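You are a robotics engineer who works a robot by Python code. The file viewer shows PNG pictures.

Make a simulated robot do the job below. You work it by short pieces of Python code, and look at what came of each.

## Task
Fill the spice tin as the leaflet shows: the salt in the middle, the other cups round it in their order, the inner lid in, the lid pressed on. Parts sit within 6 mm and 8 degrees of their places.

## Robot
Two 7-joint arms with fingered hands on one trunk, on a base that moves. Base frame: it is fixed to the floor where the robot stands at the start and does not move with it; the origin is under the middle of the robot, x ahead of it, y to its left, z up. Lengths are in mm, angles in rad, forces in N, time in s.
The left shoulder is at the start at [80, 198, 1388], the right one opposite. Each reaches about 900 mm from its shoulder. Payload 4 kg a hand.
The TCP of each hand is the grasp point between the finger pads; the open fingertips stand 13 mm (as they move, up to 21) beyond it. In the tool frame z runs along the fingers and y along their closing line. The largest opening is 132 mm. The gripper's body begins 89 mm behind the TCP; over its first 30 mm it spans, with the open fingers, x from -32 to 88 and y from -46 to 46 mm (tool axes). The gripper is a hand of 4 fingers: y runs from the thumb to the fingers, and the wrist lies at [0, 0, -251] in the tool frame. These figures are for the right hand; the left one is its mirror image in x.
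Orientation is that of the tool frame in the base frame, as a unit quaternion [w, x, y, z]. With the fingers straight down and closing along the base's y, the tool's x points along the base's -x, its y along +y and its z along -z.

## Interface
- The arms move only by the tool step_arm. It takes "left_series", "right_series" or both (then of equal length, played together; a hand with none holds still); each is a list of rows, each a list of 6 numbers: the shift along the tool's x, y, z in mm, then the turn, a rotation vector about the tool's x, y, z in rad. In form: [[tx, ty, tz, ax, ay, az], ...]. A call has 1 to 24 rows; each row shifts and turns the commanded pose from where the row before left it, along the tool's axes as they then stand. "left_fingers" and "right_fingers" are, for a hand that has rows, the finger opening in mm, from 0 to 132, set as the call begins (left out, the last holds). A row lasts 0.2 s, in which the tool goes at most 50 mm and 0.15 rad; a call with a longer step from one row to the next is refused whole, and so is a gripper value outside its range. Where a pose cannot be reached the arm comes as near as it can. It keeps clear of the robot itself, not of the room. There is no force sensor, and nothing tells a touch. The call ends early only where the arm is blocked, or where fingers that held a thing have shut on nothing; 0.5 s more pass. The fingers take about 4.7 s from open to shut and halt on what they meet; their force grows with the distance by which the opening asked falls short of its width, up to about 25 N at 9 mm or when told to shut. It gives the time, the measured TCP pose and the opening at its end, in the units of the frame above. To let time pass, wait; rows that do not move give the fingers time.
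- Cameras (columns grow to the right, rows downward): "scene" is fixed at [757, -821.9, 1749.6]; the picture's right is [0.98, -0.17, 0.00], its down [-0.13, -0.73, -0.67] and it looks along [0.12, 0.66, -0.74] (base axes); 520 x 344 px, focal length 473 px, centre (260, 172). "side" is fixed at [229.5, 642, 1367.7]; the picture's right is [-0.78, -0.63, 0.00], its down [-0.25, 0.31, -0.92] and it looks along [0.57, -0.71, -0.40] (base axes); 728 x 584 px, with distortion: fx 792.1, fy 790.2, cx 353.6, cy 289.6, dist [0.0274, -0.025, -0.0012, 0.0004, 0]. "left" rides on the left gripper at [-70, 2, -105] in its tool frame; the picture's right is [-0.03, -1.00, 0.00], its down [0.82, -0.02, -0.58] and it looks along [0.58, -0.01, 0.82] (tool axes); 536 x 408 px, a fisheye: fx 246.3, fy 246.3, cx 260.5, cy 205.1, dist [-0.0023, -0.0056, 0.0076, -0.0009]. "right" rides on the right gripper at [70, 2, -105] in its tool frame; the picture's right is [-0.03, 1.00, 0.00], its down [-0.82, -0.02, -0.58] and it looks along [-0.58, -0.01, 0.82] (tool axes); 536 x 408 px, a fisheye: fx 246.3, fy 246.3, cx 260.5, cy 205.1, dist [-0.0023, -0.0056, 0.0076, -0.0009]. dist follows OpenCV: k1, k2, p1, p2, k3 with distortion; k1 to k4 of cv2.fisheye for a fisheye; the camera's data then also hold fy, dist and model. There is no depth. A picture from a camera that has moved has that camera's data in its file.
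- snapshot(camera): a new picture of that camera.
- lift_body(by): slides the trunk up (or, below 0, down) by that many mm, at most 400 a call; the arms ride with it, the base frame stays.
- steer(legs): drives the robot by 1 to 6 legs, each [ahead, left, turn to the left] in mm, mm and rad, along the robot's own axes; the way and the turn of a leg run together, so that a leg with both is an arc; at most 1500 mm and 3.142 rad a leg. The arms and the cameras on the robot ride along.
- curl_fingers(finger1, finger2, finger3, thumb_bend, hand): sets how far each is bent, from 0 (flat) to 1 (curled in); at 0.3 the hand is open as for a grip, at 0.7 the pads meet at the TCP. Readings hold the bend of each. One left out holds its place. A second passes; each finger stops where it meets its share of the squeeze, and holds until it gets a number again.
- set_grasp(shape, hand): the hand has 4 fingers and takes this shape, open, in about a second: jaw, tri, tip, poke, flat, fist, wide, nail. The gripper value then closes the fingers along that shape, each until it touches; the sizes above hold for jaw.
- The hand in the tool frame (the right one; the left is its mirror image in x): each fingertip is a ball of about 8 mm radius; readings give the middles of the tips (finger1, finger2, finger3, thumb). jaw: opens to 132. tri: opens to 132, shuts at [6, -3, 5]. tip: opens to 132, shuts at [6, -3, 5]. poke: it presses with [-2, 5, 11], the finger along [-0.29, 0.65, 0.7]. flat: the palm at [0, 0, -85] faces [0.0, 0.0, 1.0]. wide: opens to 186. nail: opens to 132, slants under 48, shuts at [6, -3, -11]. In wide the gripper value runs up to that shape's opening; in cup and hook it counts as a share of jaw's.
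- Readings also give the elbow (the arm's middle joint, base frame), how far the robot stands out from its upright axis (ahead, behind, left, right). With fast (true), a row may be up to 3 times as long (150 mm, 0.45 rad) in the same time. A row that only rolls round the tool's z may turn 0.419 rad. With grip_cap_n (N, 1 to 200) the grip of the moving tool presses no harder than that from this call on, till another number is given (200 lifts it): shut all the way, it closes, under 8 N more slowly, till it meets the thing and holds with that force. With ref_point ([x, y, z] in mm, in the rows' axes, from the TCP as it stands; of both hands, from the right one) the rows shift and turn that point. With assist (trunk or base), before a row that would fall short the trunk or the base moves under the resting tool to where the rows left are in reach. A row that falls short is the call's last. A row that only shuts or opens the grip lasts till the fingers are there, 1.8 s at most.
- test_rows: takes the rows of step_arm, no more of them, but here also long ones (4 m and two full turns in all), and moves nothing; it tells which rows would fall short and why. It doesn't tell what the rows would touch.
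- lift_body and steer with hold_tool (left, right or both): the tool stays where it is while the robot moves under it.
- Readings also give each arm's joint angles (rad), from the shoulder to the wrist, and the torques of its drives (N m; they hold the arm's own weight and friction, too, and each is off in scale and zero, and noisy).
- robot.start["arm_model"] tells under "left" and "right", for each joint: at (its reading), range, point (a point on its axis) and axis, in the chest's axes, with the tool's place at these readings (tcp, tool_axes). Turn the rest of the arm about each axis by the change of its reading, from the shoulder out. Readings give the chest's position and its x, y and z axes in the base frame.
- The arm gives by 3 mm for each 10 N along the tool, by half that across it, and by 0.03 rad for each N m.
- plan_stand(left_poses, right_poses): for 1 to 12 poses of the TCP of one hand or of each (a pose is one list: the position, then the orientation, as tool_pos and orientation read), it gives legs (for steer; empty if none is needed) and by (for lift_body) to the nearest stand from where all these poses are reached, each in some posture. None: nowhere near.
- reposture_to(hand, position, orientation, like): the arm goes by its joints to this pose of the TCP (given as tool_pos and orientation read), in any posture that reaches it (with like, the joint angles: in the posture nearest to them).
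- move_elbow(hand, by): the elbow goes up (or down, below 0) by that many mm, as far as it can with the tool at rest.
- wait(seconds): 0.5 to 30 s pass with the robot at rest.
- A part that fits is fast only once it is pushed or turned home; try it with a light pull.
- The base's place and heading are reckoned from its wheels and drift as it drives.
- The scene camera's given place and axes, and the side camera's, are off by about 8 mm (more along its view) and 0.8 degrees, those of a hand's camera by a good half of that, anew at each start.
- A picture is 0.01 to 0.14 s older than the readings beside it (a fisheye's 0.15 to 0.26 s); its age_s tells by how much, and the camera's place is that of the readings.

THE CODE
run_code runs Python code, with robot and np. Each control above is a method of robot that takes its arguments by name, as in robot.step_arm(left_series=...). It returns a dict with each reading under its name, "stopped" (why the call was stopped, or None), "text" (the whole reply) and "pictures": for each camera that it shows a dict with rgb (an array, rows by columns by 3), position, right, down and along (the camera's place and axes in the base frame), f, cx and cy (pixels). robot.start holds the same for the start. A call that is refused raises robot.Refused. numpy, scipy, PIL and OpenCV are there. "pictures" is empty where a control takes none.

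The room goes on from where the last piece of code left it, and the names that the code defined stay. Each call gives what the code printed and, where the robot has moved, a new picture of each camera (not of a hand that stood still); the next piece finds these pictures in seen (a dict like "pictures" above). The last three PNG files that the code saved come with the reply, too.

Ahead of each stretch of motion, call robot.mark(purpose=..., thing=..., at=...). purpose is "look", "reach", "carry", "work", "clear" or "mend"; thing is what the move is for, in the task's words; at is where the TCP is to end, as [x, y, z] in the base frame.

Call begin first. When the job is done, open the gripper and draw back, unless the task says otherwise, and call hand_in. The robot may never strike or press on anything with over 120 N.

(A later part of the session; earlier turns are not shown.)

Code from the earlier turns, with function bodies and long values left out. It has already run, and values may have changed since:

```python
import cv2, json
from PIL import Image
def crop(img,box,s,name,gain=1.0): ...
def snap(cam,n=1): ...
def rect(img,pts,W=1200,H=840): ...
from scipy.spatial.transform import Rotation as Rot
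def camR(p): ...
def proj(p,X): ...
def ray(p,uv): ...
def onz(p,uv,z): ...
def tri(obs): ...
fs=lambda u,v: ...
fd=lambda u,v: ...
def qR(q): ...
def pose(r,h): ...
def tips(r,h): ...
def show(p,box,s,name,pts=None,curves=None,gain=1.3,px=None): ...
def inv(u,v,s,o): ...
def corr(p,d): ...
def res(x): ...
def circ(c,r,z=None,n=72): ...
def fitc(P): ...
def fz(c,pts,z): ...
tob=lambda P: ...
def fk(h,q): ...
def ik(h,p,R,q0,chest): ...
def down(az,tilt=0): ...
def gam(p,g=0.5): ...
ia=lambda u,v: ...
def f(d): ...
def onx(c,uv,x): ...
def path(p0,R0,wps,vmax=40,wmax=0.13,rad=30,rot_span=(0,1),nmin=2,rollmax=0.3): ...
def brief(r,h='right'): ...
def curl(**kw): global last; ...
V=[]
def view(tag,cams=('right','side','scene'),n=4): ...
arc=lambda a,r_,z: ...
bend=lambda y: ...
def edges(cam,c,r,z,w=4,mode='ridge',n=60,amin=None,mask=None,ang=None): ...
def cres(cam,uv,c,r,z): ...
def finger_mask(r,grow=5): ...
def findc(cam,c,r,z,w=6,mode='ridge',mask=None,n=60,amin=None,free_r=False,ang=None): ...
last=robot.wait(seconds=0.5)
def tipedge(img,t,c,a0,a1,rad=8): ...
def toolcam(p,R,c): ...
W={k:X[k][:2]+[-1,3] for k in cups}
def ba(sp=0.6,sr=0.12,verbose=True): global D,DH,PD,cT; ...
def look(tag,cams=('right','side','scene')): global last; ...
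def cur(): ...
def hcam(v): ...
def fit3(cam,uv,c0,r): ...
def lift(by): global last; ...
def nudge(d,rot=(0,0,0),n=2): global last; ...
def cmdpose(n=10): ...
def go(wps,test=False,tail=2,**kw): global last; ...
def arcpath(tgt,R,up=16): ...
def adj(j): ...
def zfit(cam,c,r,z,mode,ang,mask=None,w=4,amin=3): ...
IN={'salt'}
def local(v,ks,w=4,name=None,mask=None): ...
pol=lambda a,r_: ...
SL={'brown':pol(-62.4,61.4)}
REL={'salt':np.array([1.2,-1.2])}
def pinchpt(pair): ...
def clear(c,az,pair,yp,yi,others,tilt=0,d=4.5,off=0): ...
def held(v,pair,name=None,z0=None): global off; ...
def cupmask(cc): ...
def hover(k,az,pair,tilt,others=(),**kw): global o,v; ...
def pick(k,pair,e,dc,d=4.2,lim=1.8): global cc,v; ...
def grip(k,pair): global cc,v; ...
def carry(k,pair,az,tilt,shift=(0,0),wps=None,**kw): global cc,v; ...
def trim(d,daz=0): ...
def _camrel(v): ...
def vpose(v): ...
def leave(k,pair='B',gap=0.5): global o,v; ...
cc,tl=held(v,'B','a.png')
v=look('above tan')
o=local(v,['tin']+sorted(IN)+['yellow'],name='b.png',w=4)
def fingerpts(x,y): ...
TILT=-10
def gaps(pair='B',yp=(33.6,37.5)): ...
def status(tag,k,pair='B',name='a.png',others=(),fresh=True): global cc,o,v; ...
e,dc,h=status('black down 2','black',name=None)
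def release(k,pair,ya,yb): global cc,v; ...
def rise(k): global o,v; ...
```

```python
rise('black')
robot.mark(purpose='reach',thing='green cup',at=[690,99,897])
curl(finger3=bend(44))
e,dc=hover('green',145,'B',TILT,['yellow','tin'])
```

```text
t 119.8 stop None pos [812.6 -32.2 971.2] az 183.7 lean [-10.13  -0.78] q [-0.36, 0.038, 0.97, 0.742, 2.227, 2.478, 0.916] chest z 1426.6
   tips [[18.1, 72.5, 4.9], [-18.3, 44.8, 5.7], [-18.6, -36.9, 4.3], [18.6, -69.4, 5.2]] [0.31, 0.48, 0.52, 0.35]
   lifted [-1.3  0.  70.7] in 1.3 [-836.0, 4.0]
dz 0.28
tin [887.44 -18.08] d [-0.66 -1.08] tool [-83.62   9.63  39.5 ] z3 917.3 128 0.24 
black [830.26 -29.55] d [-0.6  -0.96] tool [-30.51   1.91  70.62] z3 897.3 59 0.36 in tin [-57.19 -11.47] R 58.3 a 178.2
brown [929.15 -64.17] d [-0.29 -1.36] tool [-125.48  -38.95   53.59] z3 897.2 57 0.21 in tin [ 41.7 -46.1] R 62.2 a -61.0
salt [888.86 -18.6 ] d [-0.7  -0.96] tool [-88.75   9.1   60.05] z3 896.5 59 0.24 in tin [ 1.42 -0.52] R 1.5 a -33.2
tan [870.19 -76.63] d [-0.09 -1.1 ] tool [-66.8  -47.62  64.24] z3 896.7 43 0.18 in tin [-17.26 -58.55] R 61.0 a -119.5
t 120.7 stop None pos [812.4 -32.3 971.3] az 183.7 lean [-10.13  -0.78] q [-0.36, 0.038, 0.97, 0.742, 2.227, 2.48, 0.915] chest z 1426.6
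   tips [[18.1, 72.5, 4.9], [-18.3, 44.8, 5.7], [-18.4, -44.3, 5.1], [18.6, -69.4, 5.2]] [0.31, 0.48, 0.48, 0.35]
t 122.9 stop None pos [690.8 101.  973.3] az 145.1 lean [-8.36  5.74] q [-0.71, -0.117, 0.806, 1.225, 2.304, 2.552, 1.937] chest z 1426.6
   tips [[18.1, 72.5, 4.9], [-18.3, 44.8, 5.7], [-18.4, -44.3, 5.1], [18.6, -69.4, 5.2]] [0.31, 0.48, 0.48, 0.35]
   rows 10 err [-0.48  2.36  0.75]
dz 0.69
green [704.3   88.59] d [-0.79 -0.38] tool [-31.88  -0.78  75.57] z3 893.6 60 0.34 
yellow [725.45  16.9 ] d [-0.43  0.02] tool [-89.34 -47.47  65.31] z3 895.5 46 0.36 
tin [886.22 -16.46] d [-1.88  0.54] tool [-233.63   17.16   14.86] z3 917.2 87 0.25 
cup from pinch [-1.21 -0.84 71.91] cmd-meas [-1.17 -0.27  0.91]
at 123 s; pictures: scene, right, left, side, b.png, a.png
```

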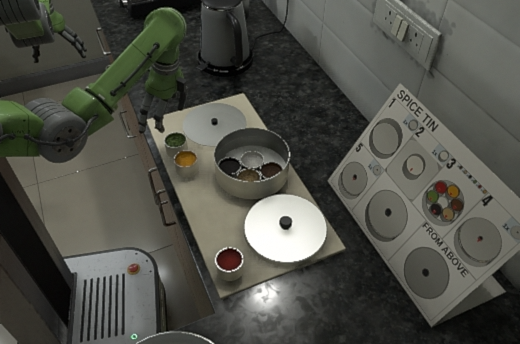

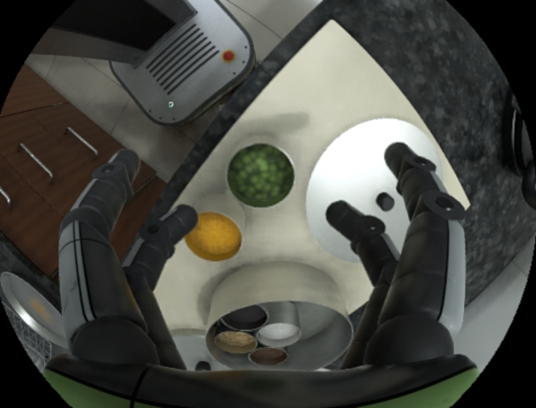

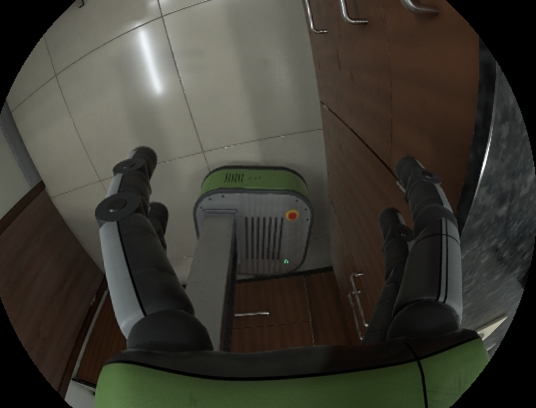

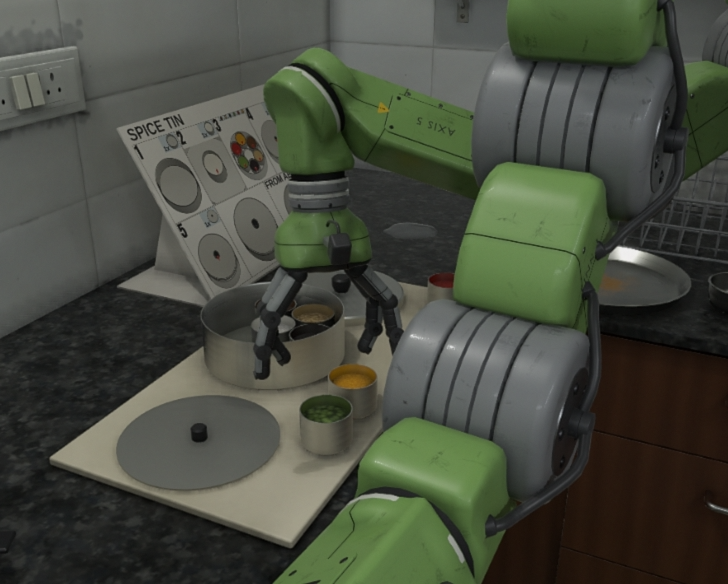

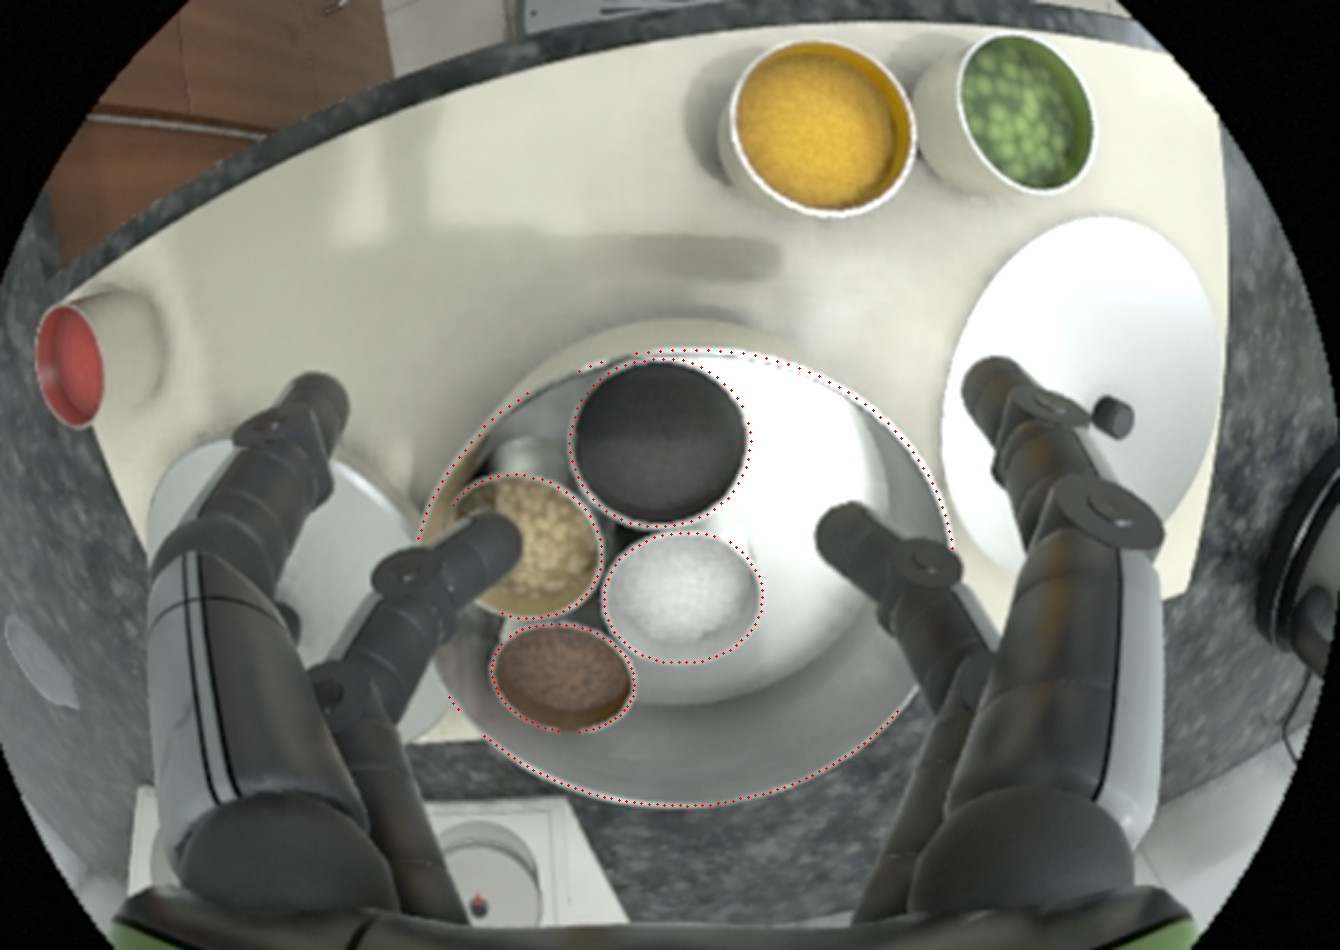

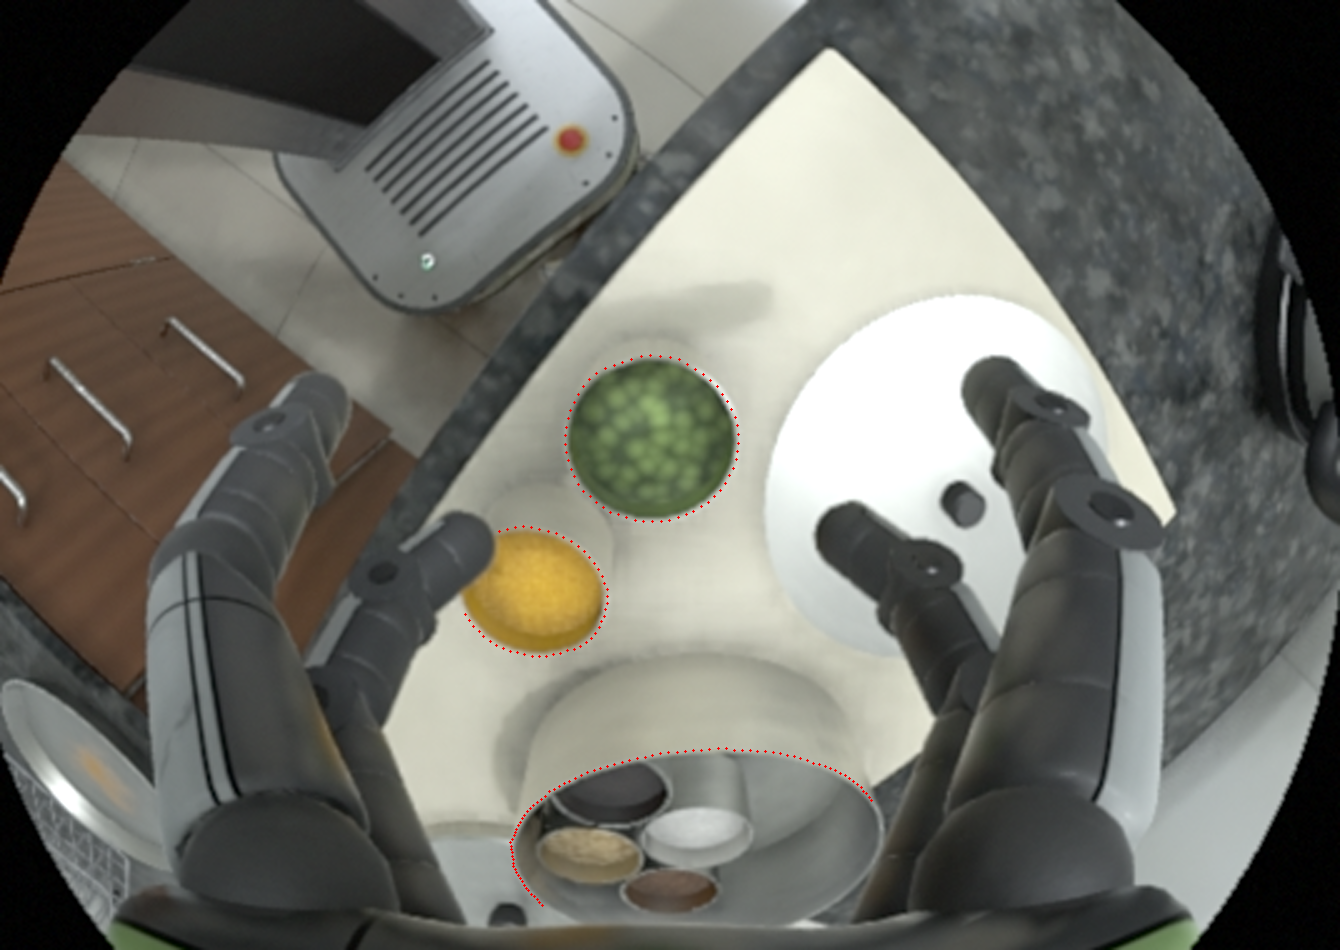

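```python
W['tin']=np.array([887.9,-17.3])
for j in IN: W[j]=W['tin']+REL[j]
CURK='green'; SL['green']=pol(116.5,59.8)
pick('green','B',e,dc,d=4.5,lim=2.2)
da=-9.5-1.55*off[0]; print('da',da)
e,dc,h=carry('green','B',13.1+117.5+da,TILT); gaps()
```

```text
t 124.9 stop None pos [689.8  99.8 898.8] az 145.1 lean [-8.36  5.74] q [-0.709, -0.126, 0.82, 1.211, 2.318, 2.532, 1.948] chest z 1352.8
   tips [[18.1, 72.5, 4.9], [-18.3, 44.8, 5.7], [-18.4, -44.3, 5.1], [18.6, -69.4, 5.2]] [0.31, 0.48, 0.48, 0.35]
   lifted [ -0.9  -1.1 -74.5] in 1.5 [-761.0, 79.0]
rim centre from the pinch (level x,y,down) [-0.5  -0.27 -2.94] tilt [-1.48  1.14] sd 0.16 51
t 126.6 stop None pos [689.7  99.9 898.5] az 145.1 lean [-8.36  5.74] q [-0.709, -0.126, 0.819, 1.211, 2.318, 2.531, 1.948] chest z 1352.7
   tips [[18.1, 72.5, 4.9], [-17.8, 33.7, 5.8], [-18.0, -33.5, 6.2], [19.1, -71.0, 4.6]] [0.31, 0.55, 0.55, 0.35]
rim centre from the pinch (level x,y,down) [ 0.01  0.39 -4.05] tilt [-0.36  0.09] sd 0.15 46
da -9.521650149072055
t 128.1 stop None pos [691.2  99.8 973.9] az 145.1 lean [-8.36  5.74] q [-0.71, -0.133, 0.84, 1.197, 2.32, 2.529, 1.951] chest z 1426.3
   tips [[18.1, 72.5, 4.9], [-17.8, 33.7, 5.8], [-18.0, -33.5, 6.2], [19.1, -71.0, 4.6]] [0.31, 0.55, 0.55, 0.35]
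   lifted [ 1.5 -0.1 75.4] in 1.5 [-837.0, 3.0]
rim centre from the pinch (level x,y,down) [-0.17  0.52 -3.68] tilt [0.39 0.63] sd 0.16 39
t 130.7 stop None pos [840.9  43.3 972.6] az 121.1 lean [-5.    8.33] q [-0.421, 0.251, 0.571, 1.018, 2.445, 2.351, 2.194] chest z 1426.1
   tips [[18.1, 72.5, 4.9], [-17.8, 33.7, 5.8], [-18.0, -33.5, 6.2], [19.1, -71.0, 4.6]] [0.31, 0.55, 0.55, 0.35]
   rows 12 err [0.34 0.22 0.24]
rim centre from the pinch (level x,y,down) [-1.49  0.21 -2.21] tilt [-0.15  0.05] sd 0.17 49
salt not found
dz -0.79
tin [886.48 -17.93] d [-1.42 -0.63] tool [-84.55   7.69  43.33] z3 916.3 122 0.43 
black [829.11 -29.69] d [-1.6  -0.91] tool [-68.84 -47.51  67.45] z3 895.2 19 0.15 in tin [-57.37 -11.75] R 58.6 a 178.5
brown [927.75 -63.91] d [-1.85 -0.51] tool [-147.96   19.23   53.83] z3 895.7 47 0.27 in tin [ 41.27 -45.98] R 61.8 a -61.2
tan [868.89 -76.47] d [-1.75 -0.62] tool [-128.57  -37.65   57.12] z3 894.8 37 0.23 in tin [-17.59 -58.54] R 61.1 a -119.8
{'tan': (61.1, -119.8), 'brown': (61.8, -61.2), 'black': (58.6, 178.5), 'green': (58.0, 115.5)}
top-slot [ 1.91 -0.71] bottom-slot [ 2.02 -0.74] cmd-meas [-0.07  0.06 -1.07] above seat 72.4 wall gap 5.0 gaps {'salt': 1.3, 'black': 2.6}
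finger gaps (pinch-cups, pinch-wall, spare-cups, spare-wall) [array([ 3.03,  4.66, 11.16,  3.78]), array([ 2.22,  2.74, 11.16,  3.78])]
at 131 s; pictures: scene, right, side, a.png
```

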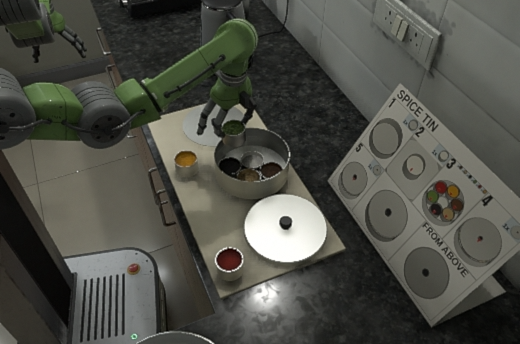

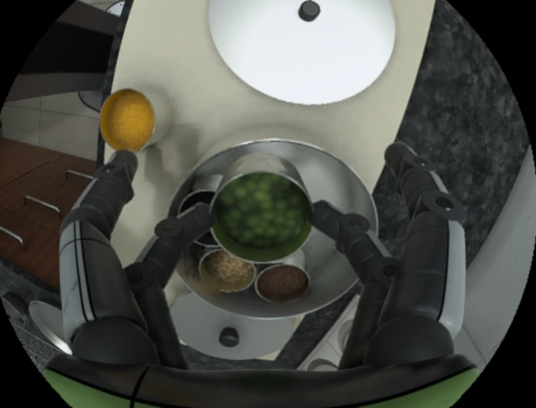

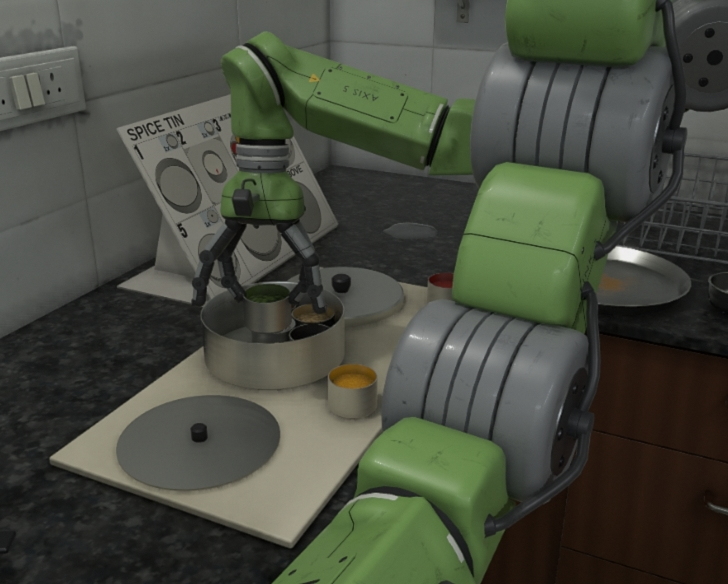

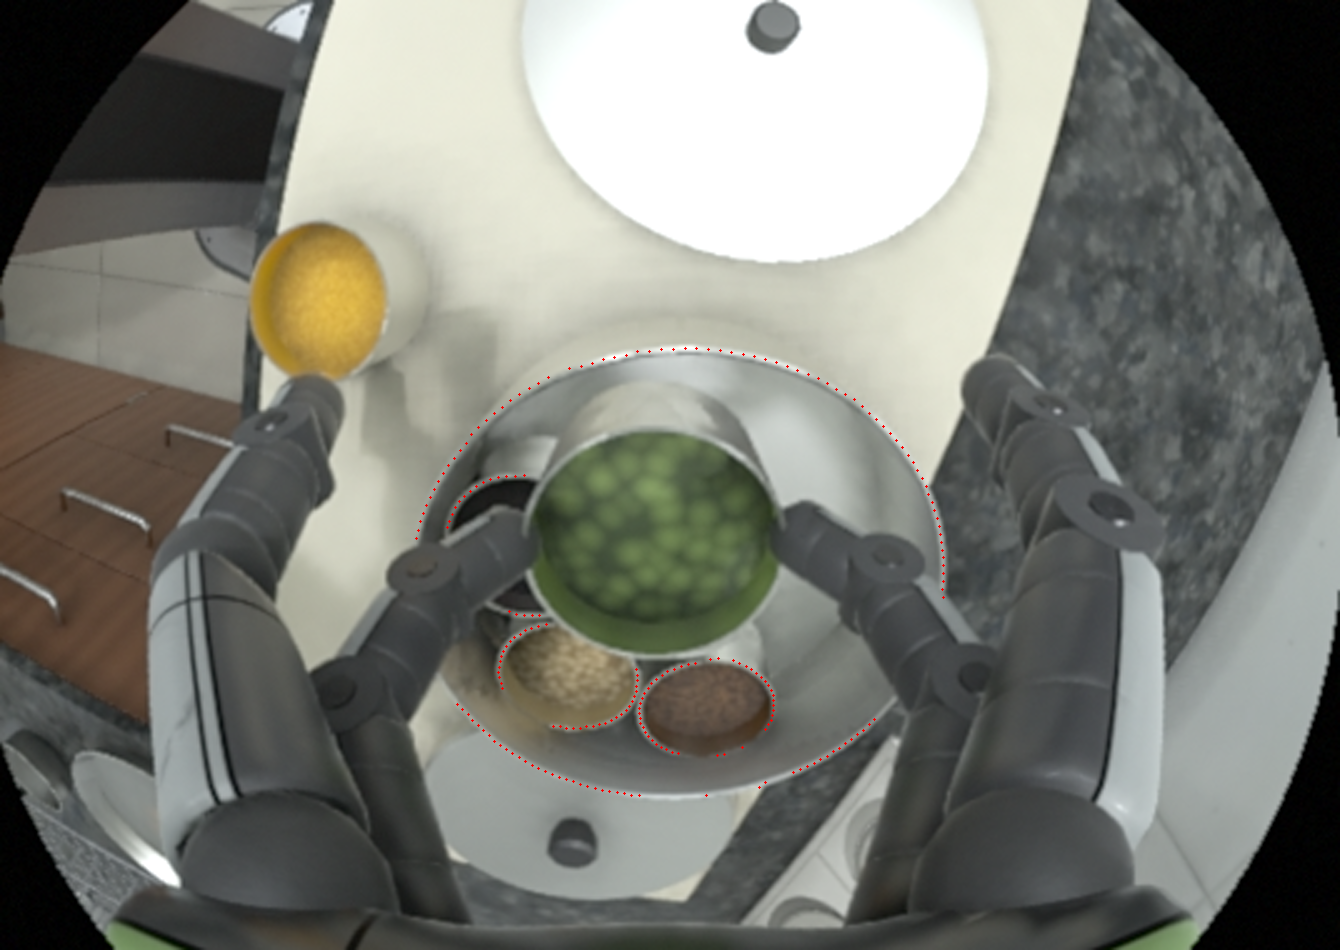

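```python
def slip(tags):
    vs=[[u for u in V if u['tag']==t][-1] for t in tags]; a=vs[0]['right']['rgb'][:,:,1].astype(np.float32)
    hp=lambda g:g/(cv2.GaussianBlur(g,(0,0),5)+3)
    m=np.zeros(a.shape,np.uint8); cv2.ellipse(m,(262,211),(38,32),0,0,360,1,-1)
    for u in vs[1:]:
        M=np.eye(2,3,dtype=np.float32); c,M=cv2.findTransformECC(hp(a),hp(u['right']['rgb'][:,:,1].astype(np.float32)),M,cv2.MOTION_AFFINE,(3,100,1e-6),m,1)
        print(u['tag'],round(c,3),'shift px',M@[262,211,1]-[262,211],'scale %.4f %.4f'%(M[0,0],M[1,1]))
    Image.fromarray(np.hstack([show(gam(u['right'],0.7),(190,140,335,275),4,None,gain=1.2) for u in vs])).save('a.png')
slip(['green gripped','green lifted','green over slot'])
```

```text
green lifted 0.984 shift px [-0.05 -0.09] scale 1.0055 1.0025
green over slot 0.897 shift px [-0.06 -0.3 ] scale 1.0097 1.0149
at 131 s; pictures: a.png
```

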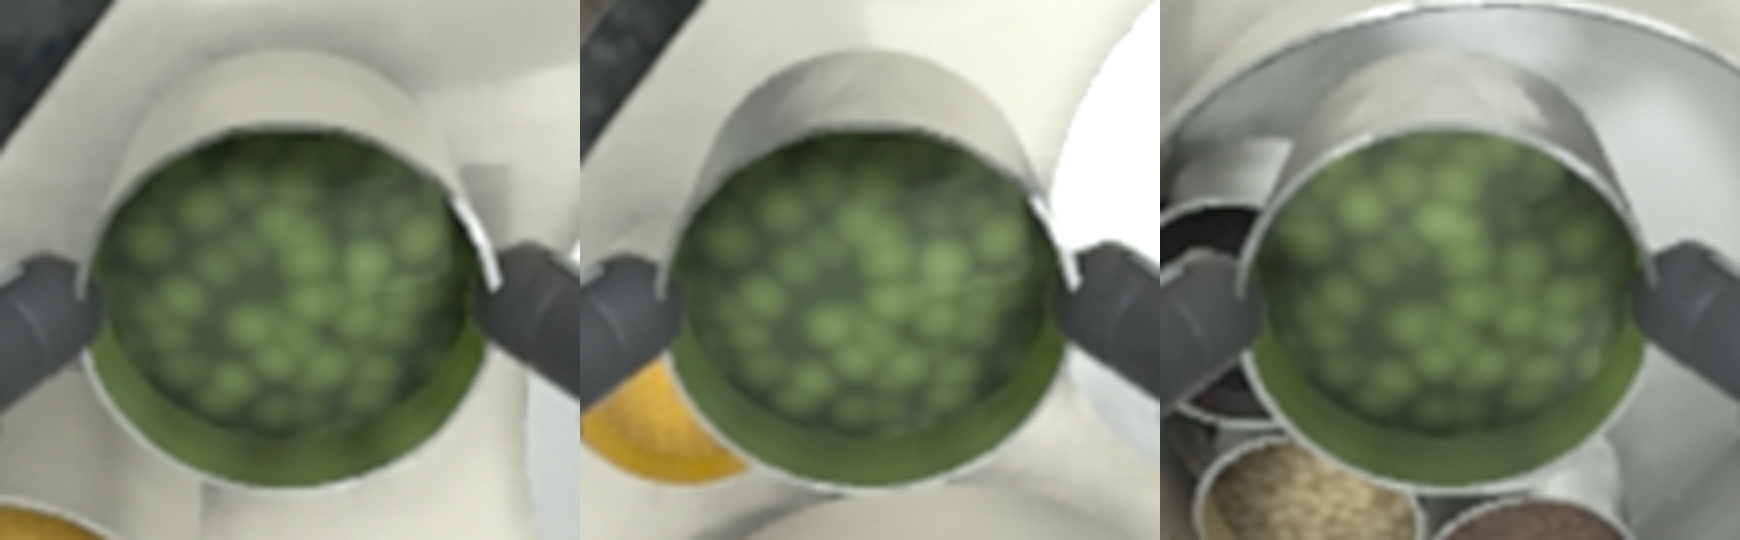

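```python
trim([-1.7,0.9])
lift(-(h+dc[2]-45))
e,dc,h=status('green half down','green'); gaps()
```

```text
t 131.6 stop None pos [839.7  45.3 971.7] az 121.1 lean [-5.    8.33] q [-0.424, 0.244, 0.571, 1.025, 2.445, 2.349, 2.201] chest z 1426.1
   tips [[18.1, 72.5, 4.9], [-17.8, 33.7, 5.8], [-18.0, -33.5, 6.2], [19.1, -71.0, 4.6]] [0.31, 0.55, 0.55, 0.35]
   nudged [-1.1  2.1 -0.9] of [-1.7  0.9  0. ]
t 132.6 stop None pos [840.6  45.8 945.9] az 121.1 lean [-5.15  8.28] q [-0.424, 0.246, 0.572, 1.014, 2.45, 2.344, 2.204] chest z 1401.1
   tips [[18.1, 72.5, 4.9], [-17.8, 33.7, 5.8], [-18.0, -33.5, 6.2], [19.1, -71.0, 4.6]] [0.31, 0.55, 0.55, 0.35]
   lifted [  0.9   0.5 -25.8] in 1.0 [-810.0, 30.0]
rim centre from the pinch (level x,y,down) [-1.56  0.2  -2.13] tilt [-0.34  0.29] sd 0.12 50
dz -0.89
tin [888.34 -16.98] d [0.44 0.32] tool [-82.46   9.2   15.52] z3 916.3 65 0.47 
black [830.8  -28.48] d [0.09 0.3 ] tool [-66.48 -45.96  39.86] z3 895.9 13 0.13 in tin [-57.54 -11.5 ] R 58.7 a 178.2
brown [929.45 -62.77] d [-0.15  0.62] tool [-145.63   20.77   26.03] z3 895.6 49 0.22 in tin [ 41.11 -45.8 ] R 61.5 a -61.2
salt [889.07 -17.08] d [-0.25  0.74] tool [-86.52   9.82  36.27] z3 894.4 31 0.24 in tin [ 0.73 -0.1 ] R 0.7 a -20.9
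tan [870.58 -75.42] d [-0.07  0.44] tool [-126.33  -36.17   29.49] z3 894.2 51 0.34 in tin [-17.76 -58.44] R 61.1 a -120.0
{'salt': (0.7, -20.9), 'tan': (61.1, -120.0), 'brown': (61.5, -61.2), 'black': (58.7, 178.2), 'green': (60.8, 116.5)}
top-slot [-0.64  0.81] bottom-slot [-0.4  0.6] cmd-meas [-0.4  -1.24  0.75] above seat 44.6 wall gap 2.5 gaps {'salt': 3.8, 'black': 3.1}
finger gaps (pinch-cups, pinch-wall, spare-cups, spare-wall) [array([5.25, 1.71, 9.03, 5.19]), array([ 4.61, -0.19,  9.03,  5.19])]
at 133 s; pictures: scene, right, left, side, a.png
```

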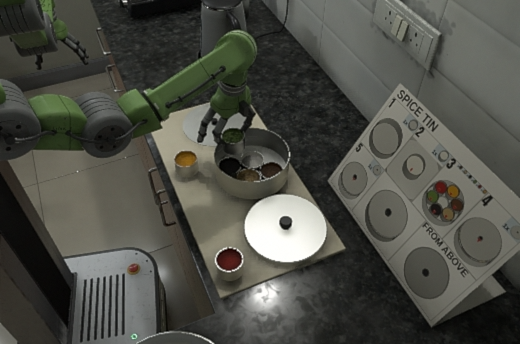

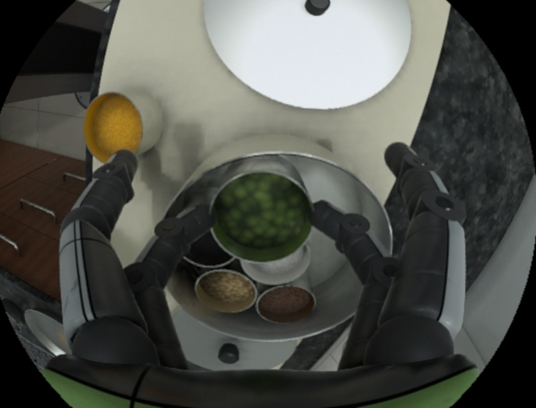

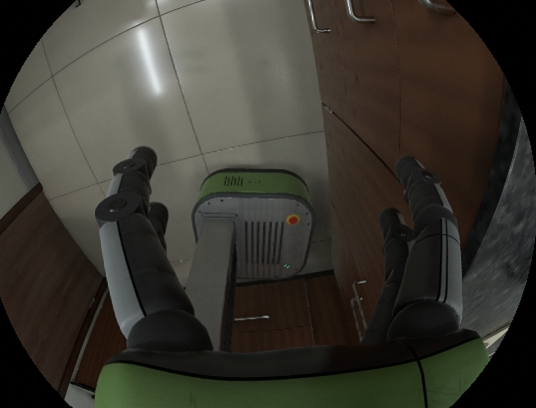

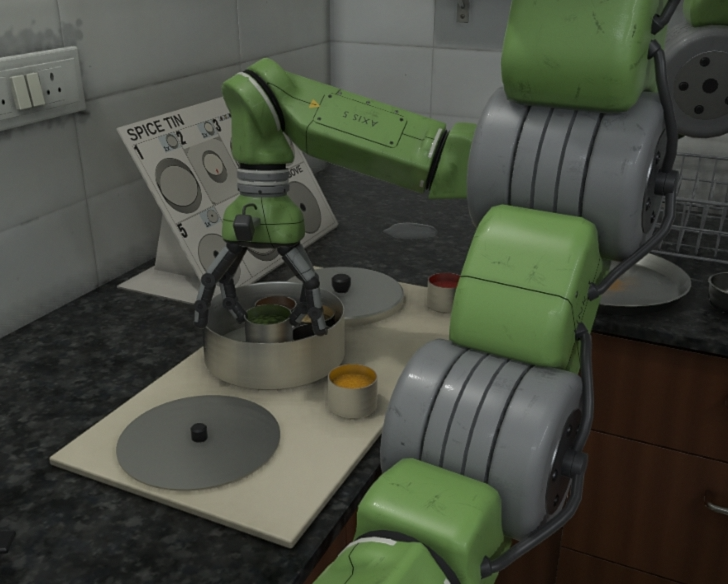

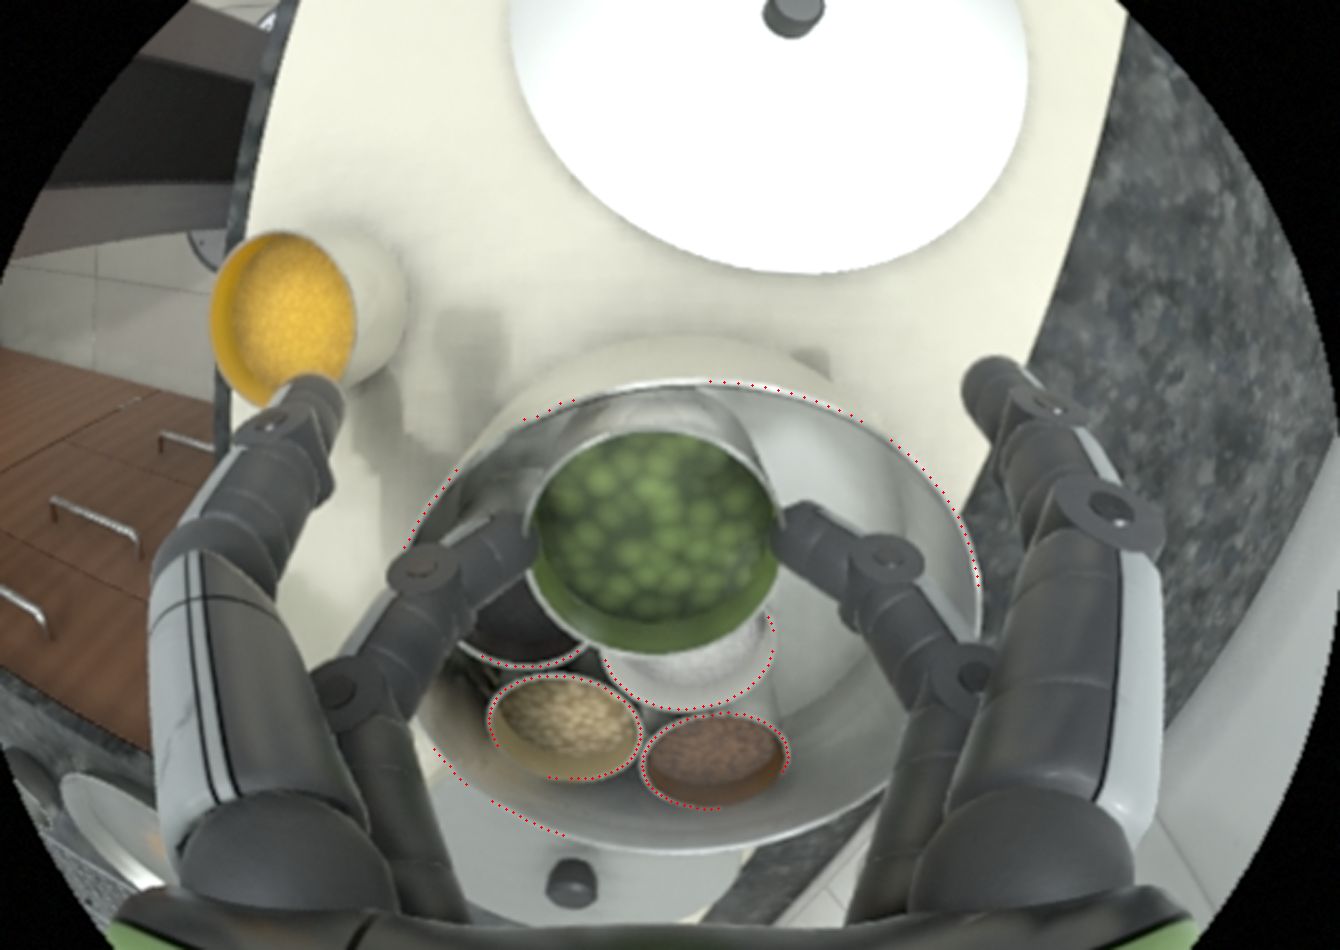

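```python
def swing(k,a,r_,daz,dz=0,n=5):
    "from where the last picture saw the cup to its place; the hand turns by daz about the cup"
    p,R=vpose(v); now=(p+R@cc)[:2]-o['tin']['c']; pc,Rc,_=cmdpose(20); SL[k]=pol(a,r_)
    d=SL[k]-now-(pc-p)[:2]; Q=Rot.from_euler('z',np.radians(daz)).as_matrix(); q=R@cc
    nudge(np.r_[d,dz]+q-Q@q,rot=[0,0,np.radians(daz)],n=n)
lift(-(h+dc[2]-1.5))
swing('green',121.3,59.4,8,dz=-0.8)
e,dc,h=status('green down','green'); gaps(yp=(33.6,39))
```

```text
t 134.3 stop None pos [839.5  44.5 902.7] az 121.1 lean [-5.15  8.28] q [-0.424, 0.248, 0.565, 1.023, 2.445, 2.351, 2.199] chest z 1357.4
   tips [[18.1, 72.5, 4.9], [-17.8, 33.7, 5.8], [-18.0, -33.5, 6.2], [19.1, -71.0, 4.6]] [0.31, 0.55, 0.55, 0.35]
   lifted [ -1.3  -1.5 -43. ] in 1.2 [-767.0, 73.0]
t 135.8 stop None pos [835.4  39.6 902.5] az 129.0 lean [-6.42  7.74] q [-0.419, 0.237, 0.592, 0.997, 2.429, 2.375, 2.039] chest z 1357.4
   tips [[18.1, 72.5, 4.9], [-17.8, 33.7, 5.8], [-18.0, -33.5, 6.2], [19.1, -71.0, 4.6]] [0.31, 0.55, 0.55, 0.35]
   nudged [-4.1 -4.9 -0.2] of [-4.52 -4.69 -0.8 ]
rim centre from the pinch (level x,y,down) [-1.58  0.19 -2.33] tilt [ 0.46 -0.63] sd 0.10 42
dz -0.75
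tin [888.19 -18.43] d [ 0.29 -1.13] tool [-74.8    4.87 -28.1 ] z3 916.9 32 0.23 
black [831.25 -32.32] d [ 0.54 -3.54] tool [-53.86 -48.14  -2.91] z3 896.0 27 0.13 in tin [-56.94 -13.89] R 58.6 a -179.4
brown [929.33 -64.59] d [-0.28 -1.2 ] tool [-139.33    7.74  -18.2 ] z3 895.8 46 0.16 in tin [ 41.14 -46.16] R 61.8 a -61.4
salt [889.17 -19.09] d [-0.15 -1.27] tool [-79.65   5.2   -7.49] z3 894.8 56 0.42 in tin [ 0.98 -0.66] R 1.2 a -47.0
tan [870.44 -77.3 ] d [-0.2  -1.45] tool [-112.55  -46.01  -13.44] z3 894.9 45 0.25 in tin [-17.75 -58.88] R 61.5 a -119.9
tin by the salt [887.75 -18.57]
{'salt': (1.5, -33.2), 'tan': (61.2, -119.5), 'brown': (62.0, -61.0), 'black': (58.2, -179.4), 'green': (60.2, 119.9)}
top-slot [0.5  1.52] bottom-slot [0.18 1.96] cmd-meas [ 0.29 -0.42 -0.3 ] above seat 0.9 wall gap 2.3 gaps {'salt': 4.0, 'black': 0.1}
finger gaps (pinch-cups, pinch-wall, spare-cups, spare-wall) [array([-1.41,  5.07,  7.83,  7.28]), array([-2.62,  2.55,  7.83,  7.28])]
at 136 s; pictures: scene, right, left, side, a.png
```

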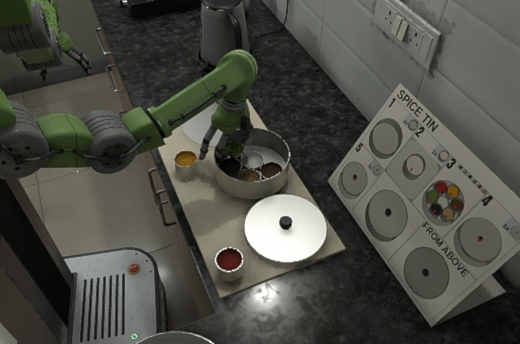

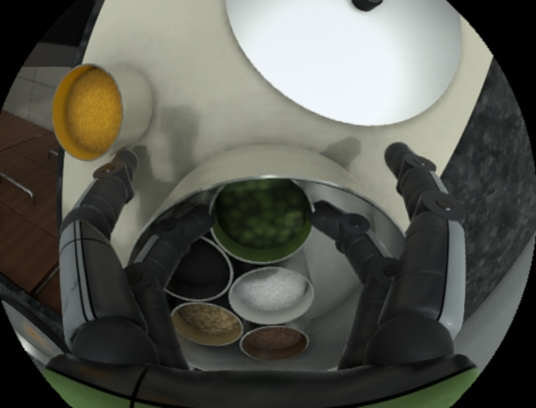

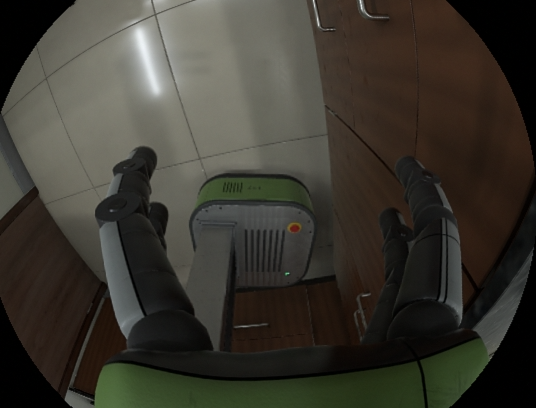

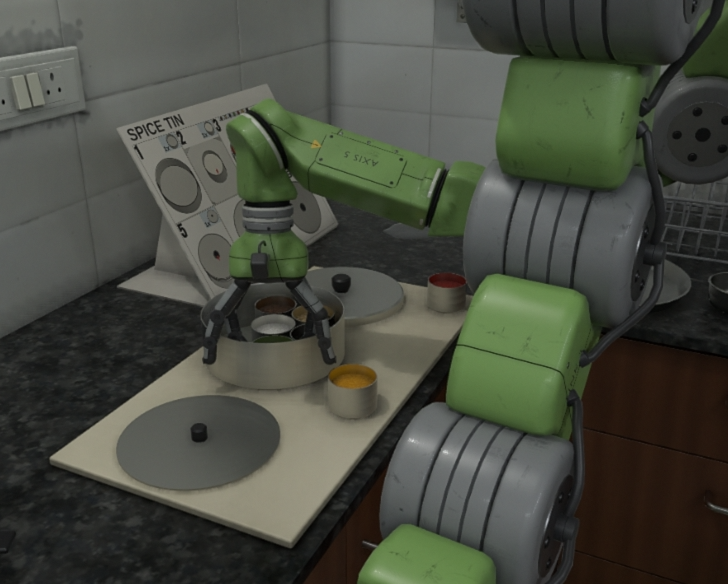

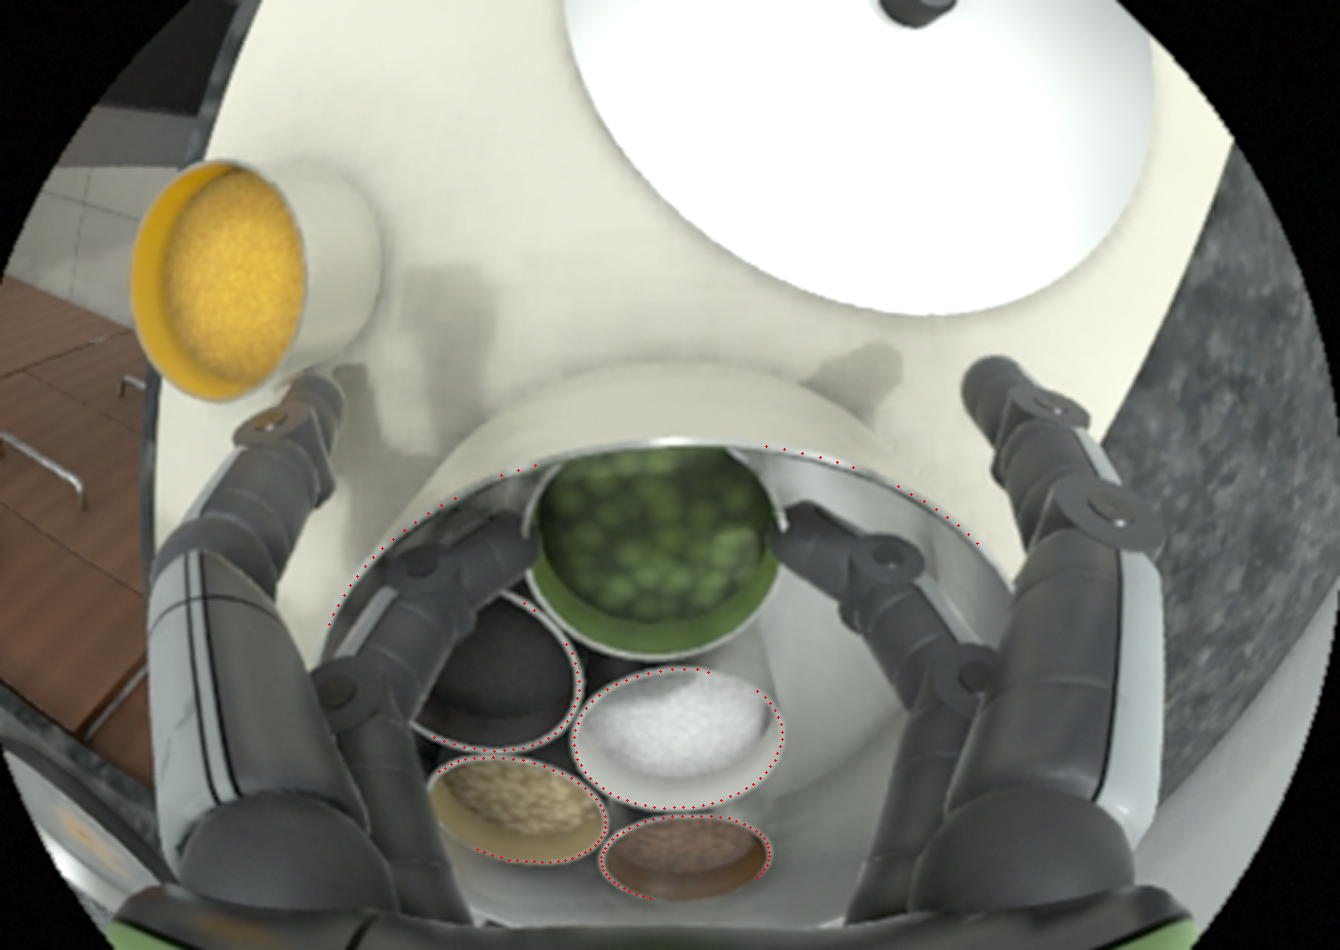

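```python
REL['black']=o['black']['c']-o['tin']['c']; W['black']=W['tin']+REL['black']
release('green','B',38.4,38.4)
rise('green')
```

```text
t 137.5 stop None pos [835.7  39.4 902. ] az 129.0 lean [-6.37  7.85] q [-0.419, 0.239, 0.59, 0.997, 2.431, 2.372, 2.04] chest z 1357.4
   tips [[18.1, 72.5, 4.9], [-18.6, 38.4, 6.3], [-17.9, -37.2, 5.3], [19.3, -69.5, 4.9]] [0.31, 0.51, 0.52, 0.35]
rim centre from the pinch (level x,y,down) [-1.12  1.11 -2.98] tilt [ 0.46 -0.29] sd 0.08 46
cup moved [ 0.57  0.92 -0.56]
t 138.8 stop None pos [835.   40.9 970.4] az 129.0 lean [-6.47  7.89] q [-0.419, 0.234, 0.602, 0.986, 2.435, 2.367, 2.044] chest z 1426.5
   tips [[18.1, 72.5, 4.9], [-17.8, 39.7, 4.7], [-18.6, -39.5, 5.9], [18.9, -71.1, 4.7]] [0.31, 0.51, 0.51, 0.34]
   lifted [-0.7  1.5 68.4] in 1.3 [-836.0, 4.0]
dz -1.07
tin [888.15 -17.25] d [0.25 0.05] tool [-86.07   4.87  39.11] z3 916.1 89 0.45 
black [830.71 -34.37] d [-0.69 -3.32] tool [-67.32 -50.52  63.99] z3 894.9 45 0.25 in tin [-57.44 -17.12] R 59.9 a -176.5
brown [929.12 -62.9 ] d [-0.49  0.5 ] tool [-150.1     7.97   49.04] z3 895.2 53 0.24 in tin [ 40.97 -45.64] R 61.3 a -61.2
green [847.72  27.05] d [ 0.46 -0.55] tool [-30.9    1.36  70.53] z3 896.5 52 0.28 in tin [-40.43  44.3 ] R 60.0 a 119.3
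salt [889.13 -17.52] d [-0.19  0.3 ] tool [-90.63   5.48  59.76] z3 893.7 51 0.46 in tin [ 0.98 -0.27] R 1.0 a -28.3
tan [870.7  -75.98] d [ 0.06 -0.13] tool [-123.91  -45.65   53.78] z3 894.0 50 0.32 in tin [-17.45 -58.73] R 61.3 a -119.6
at 139 s; pictures: scene, right, left, side, a.png, b.png
```

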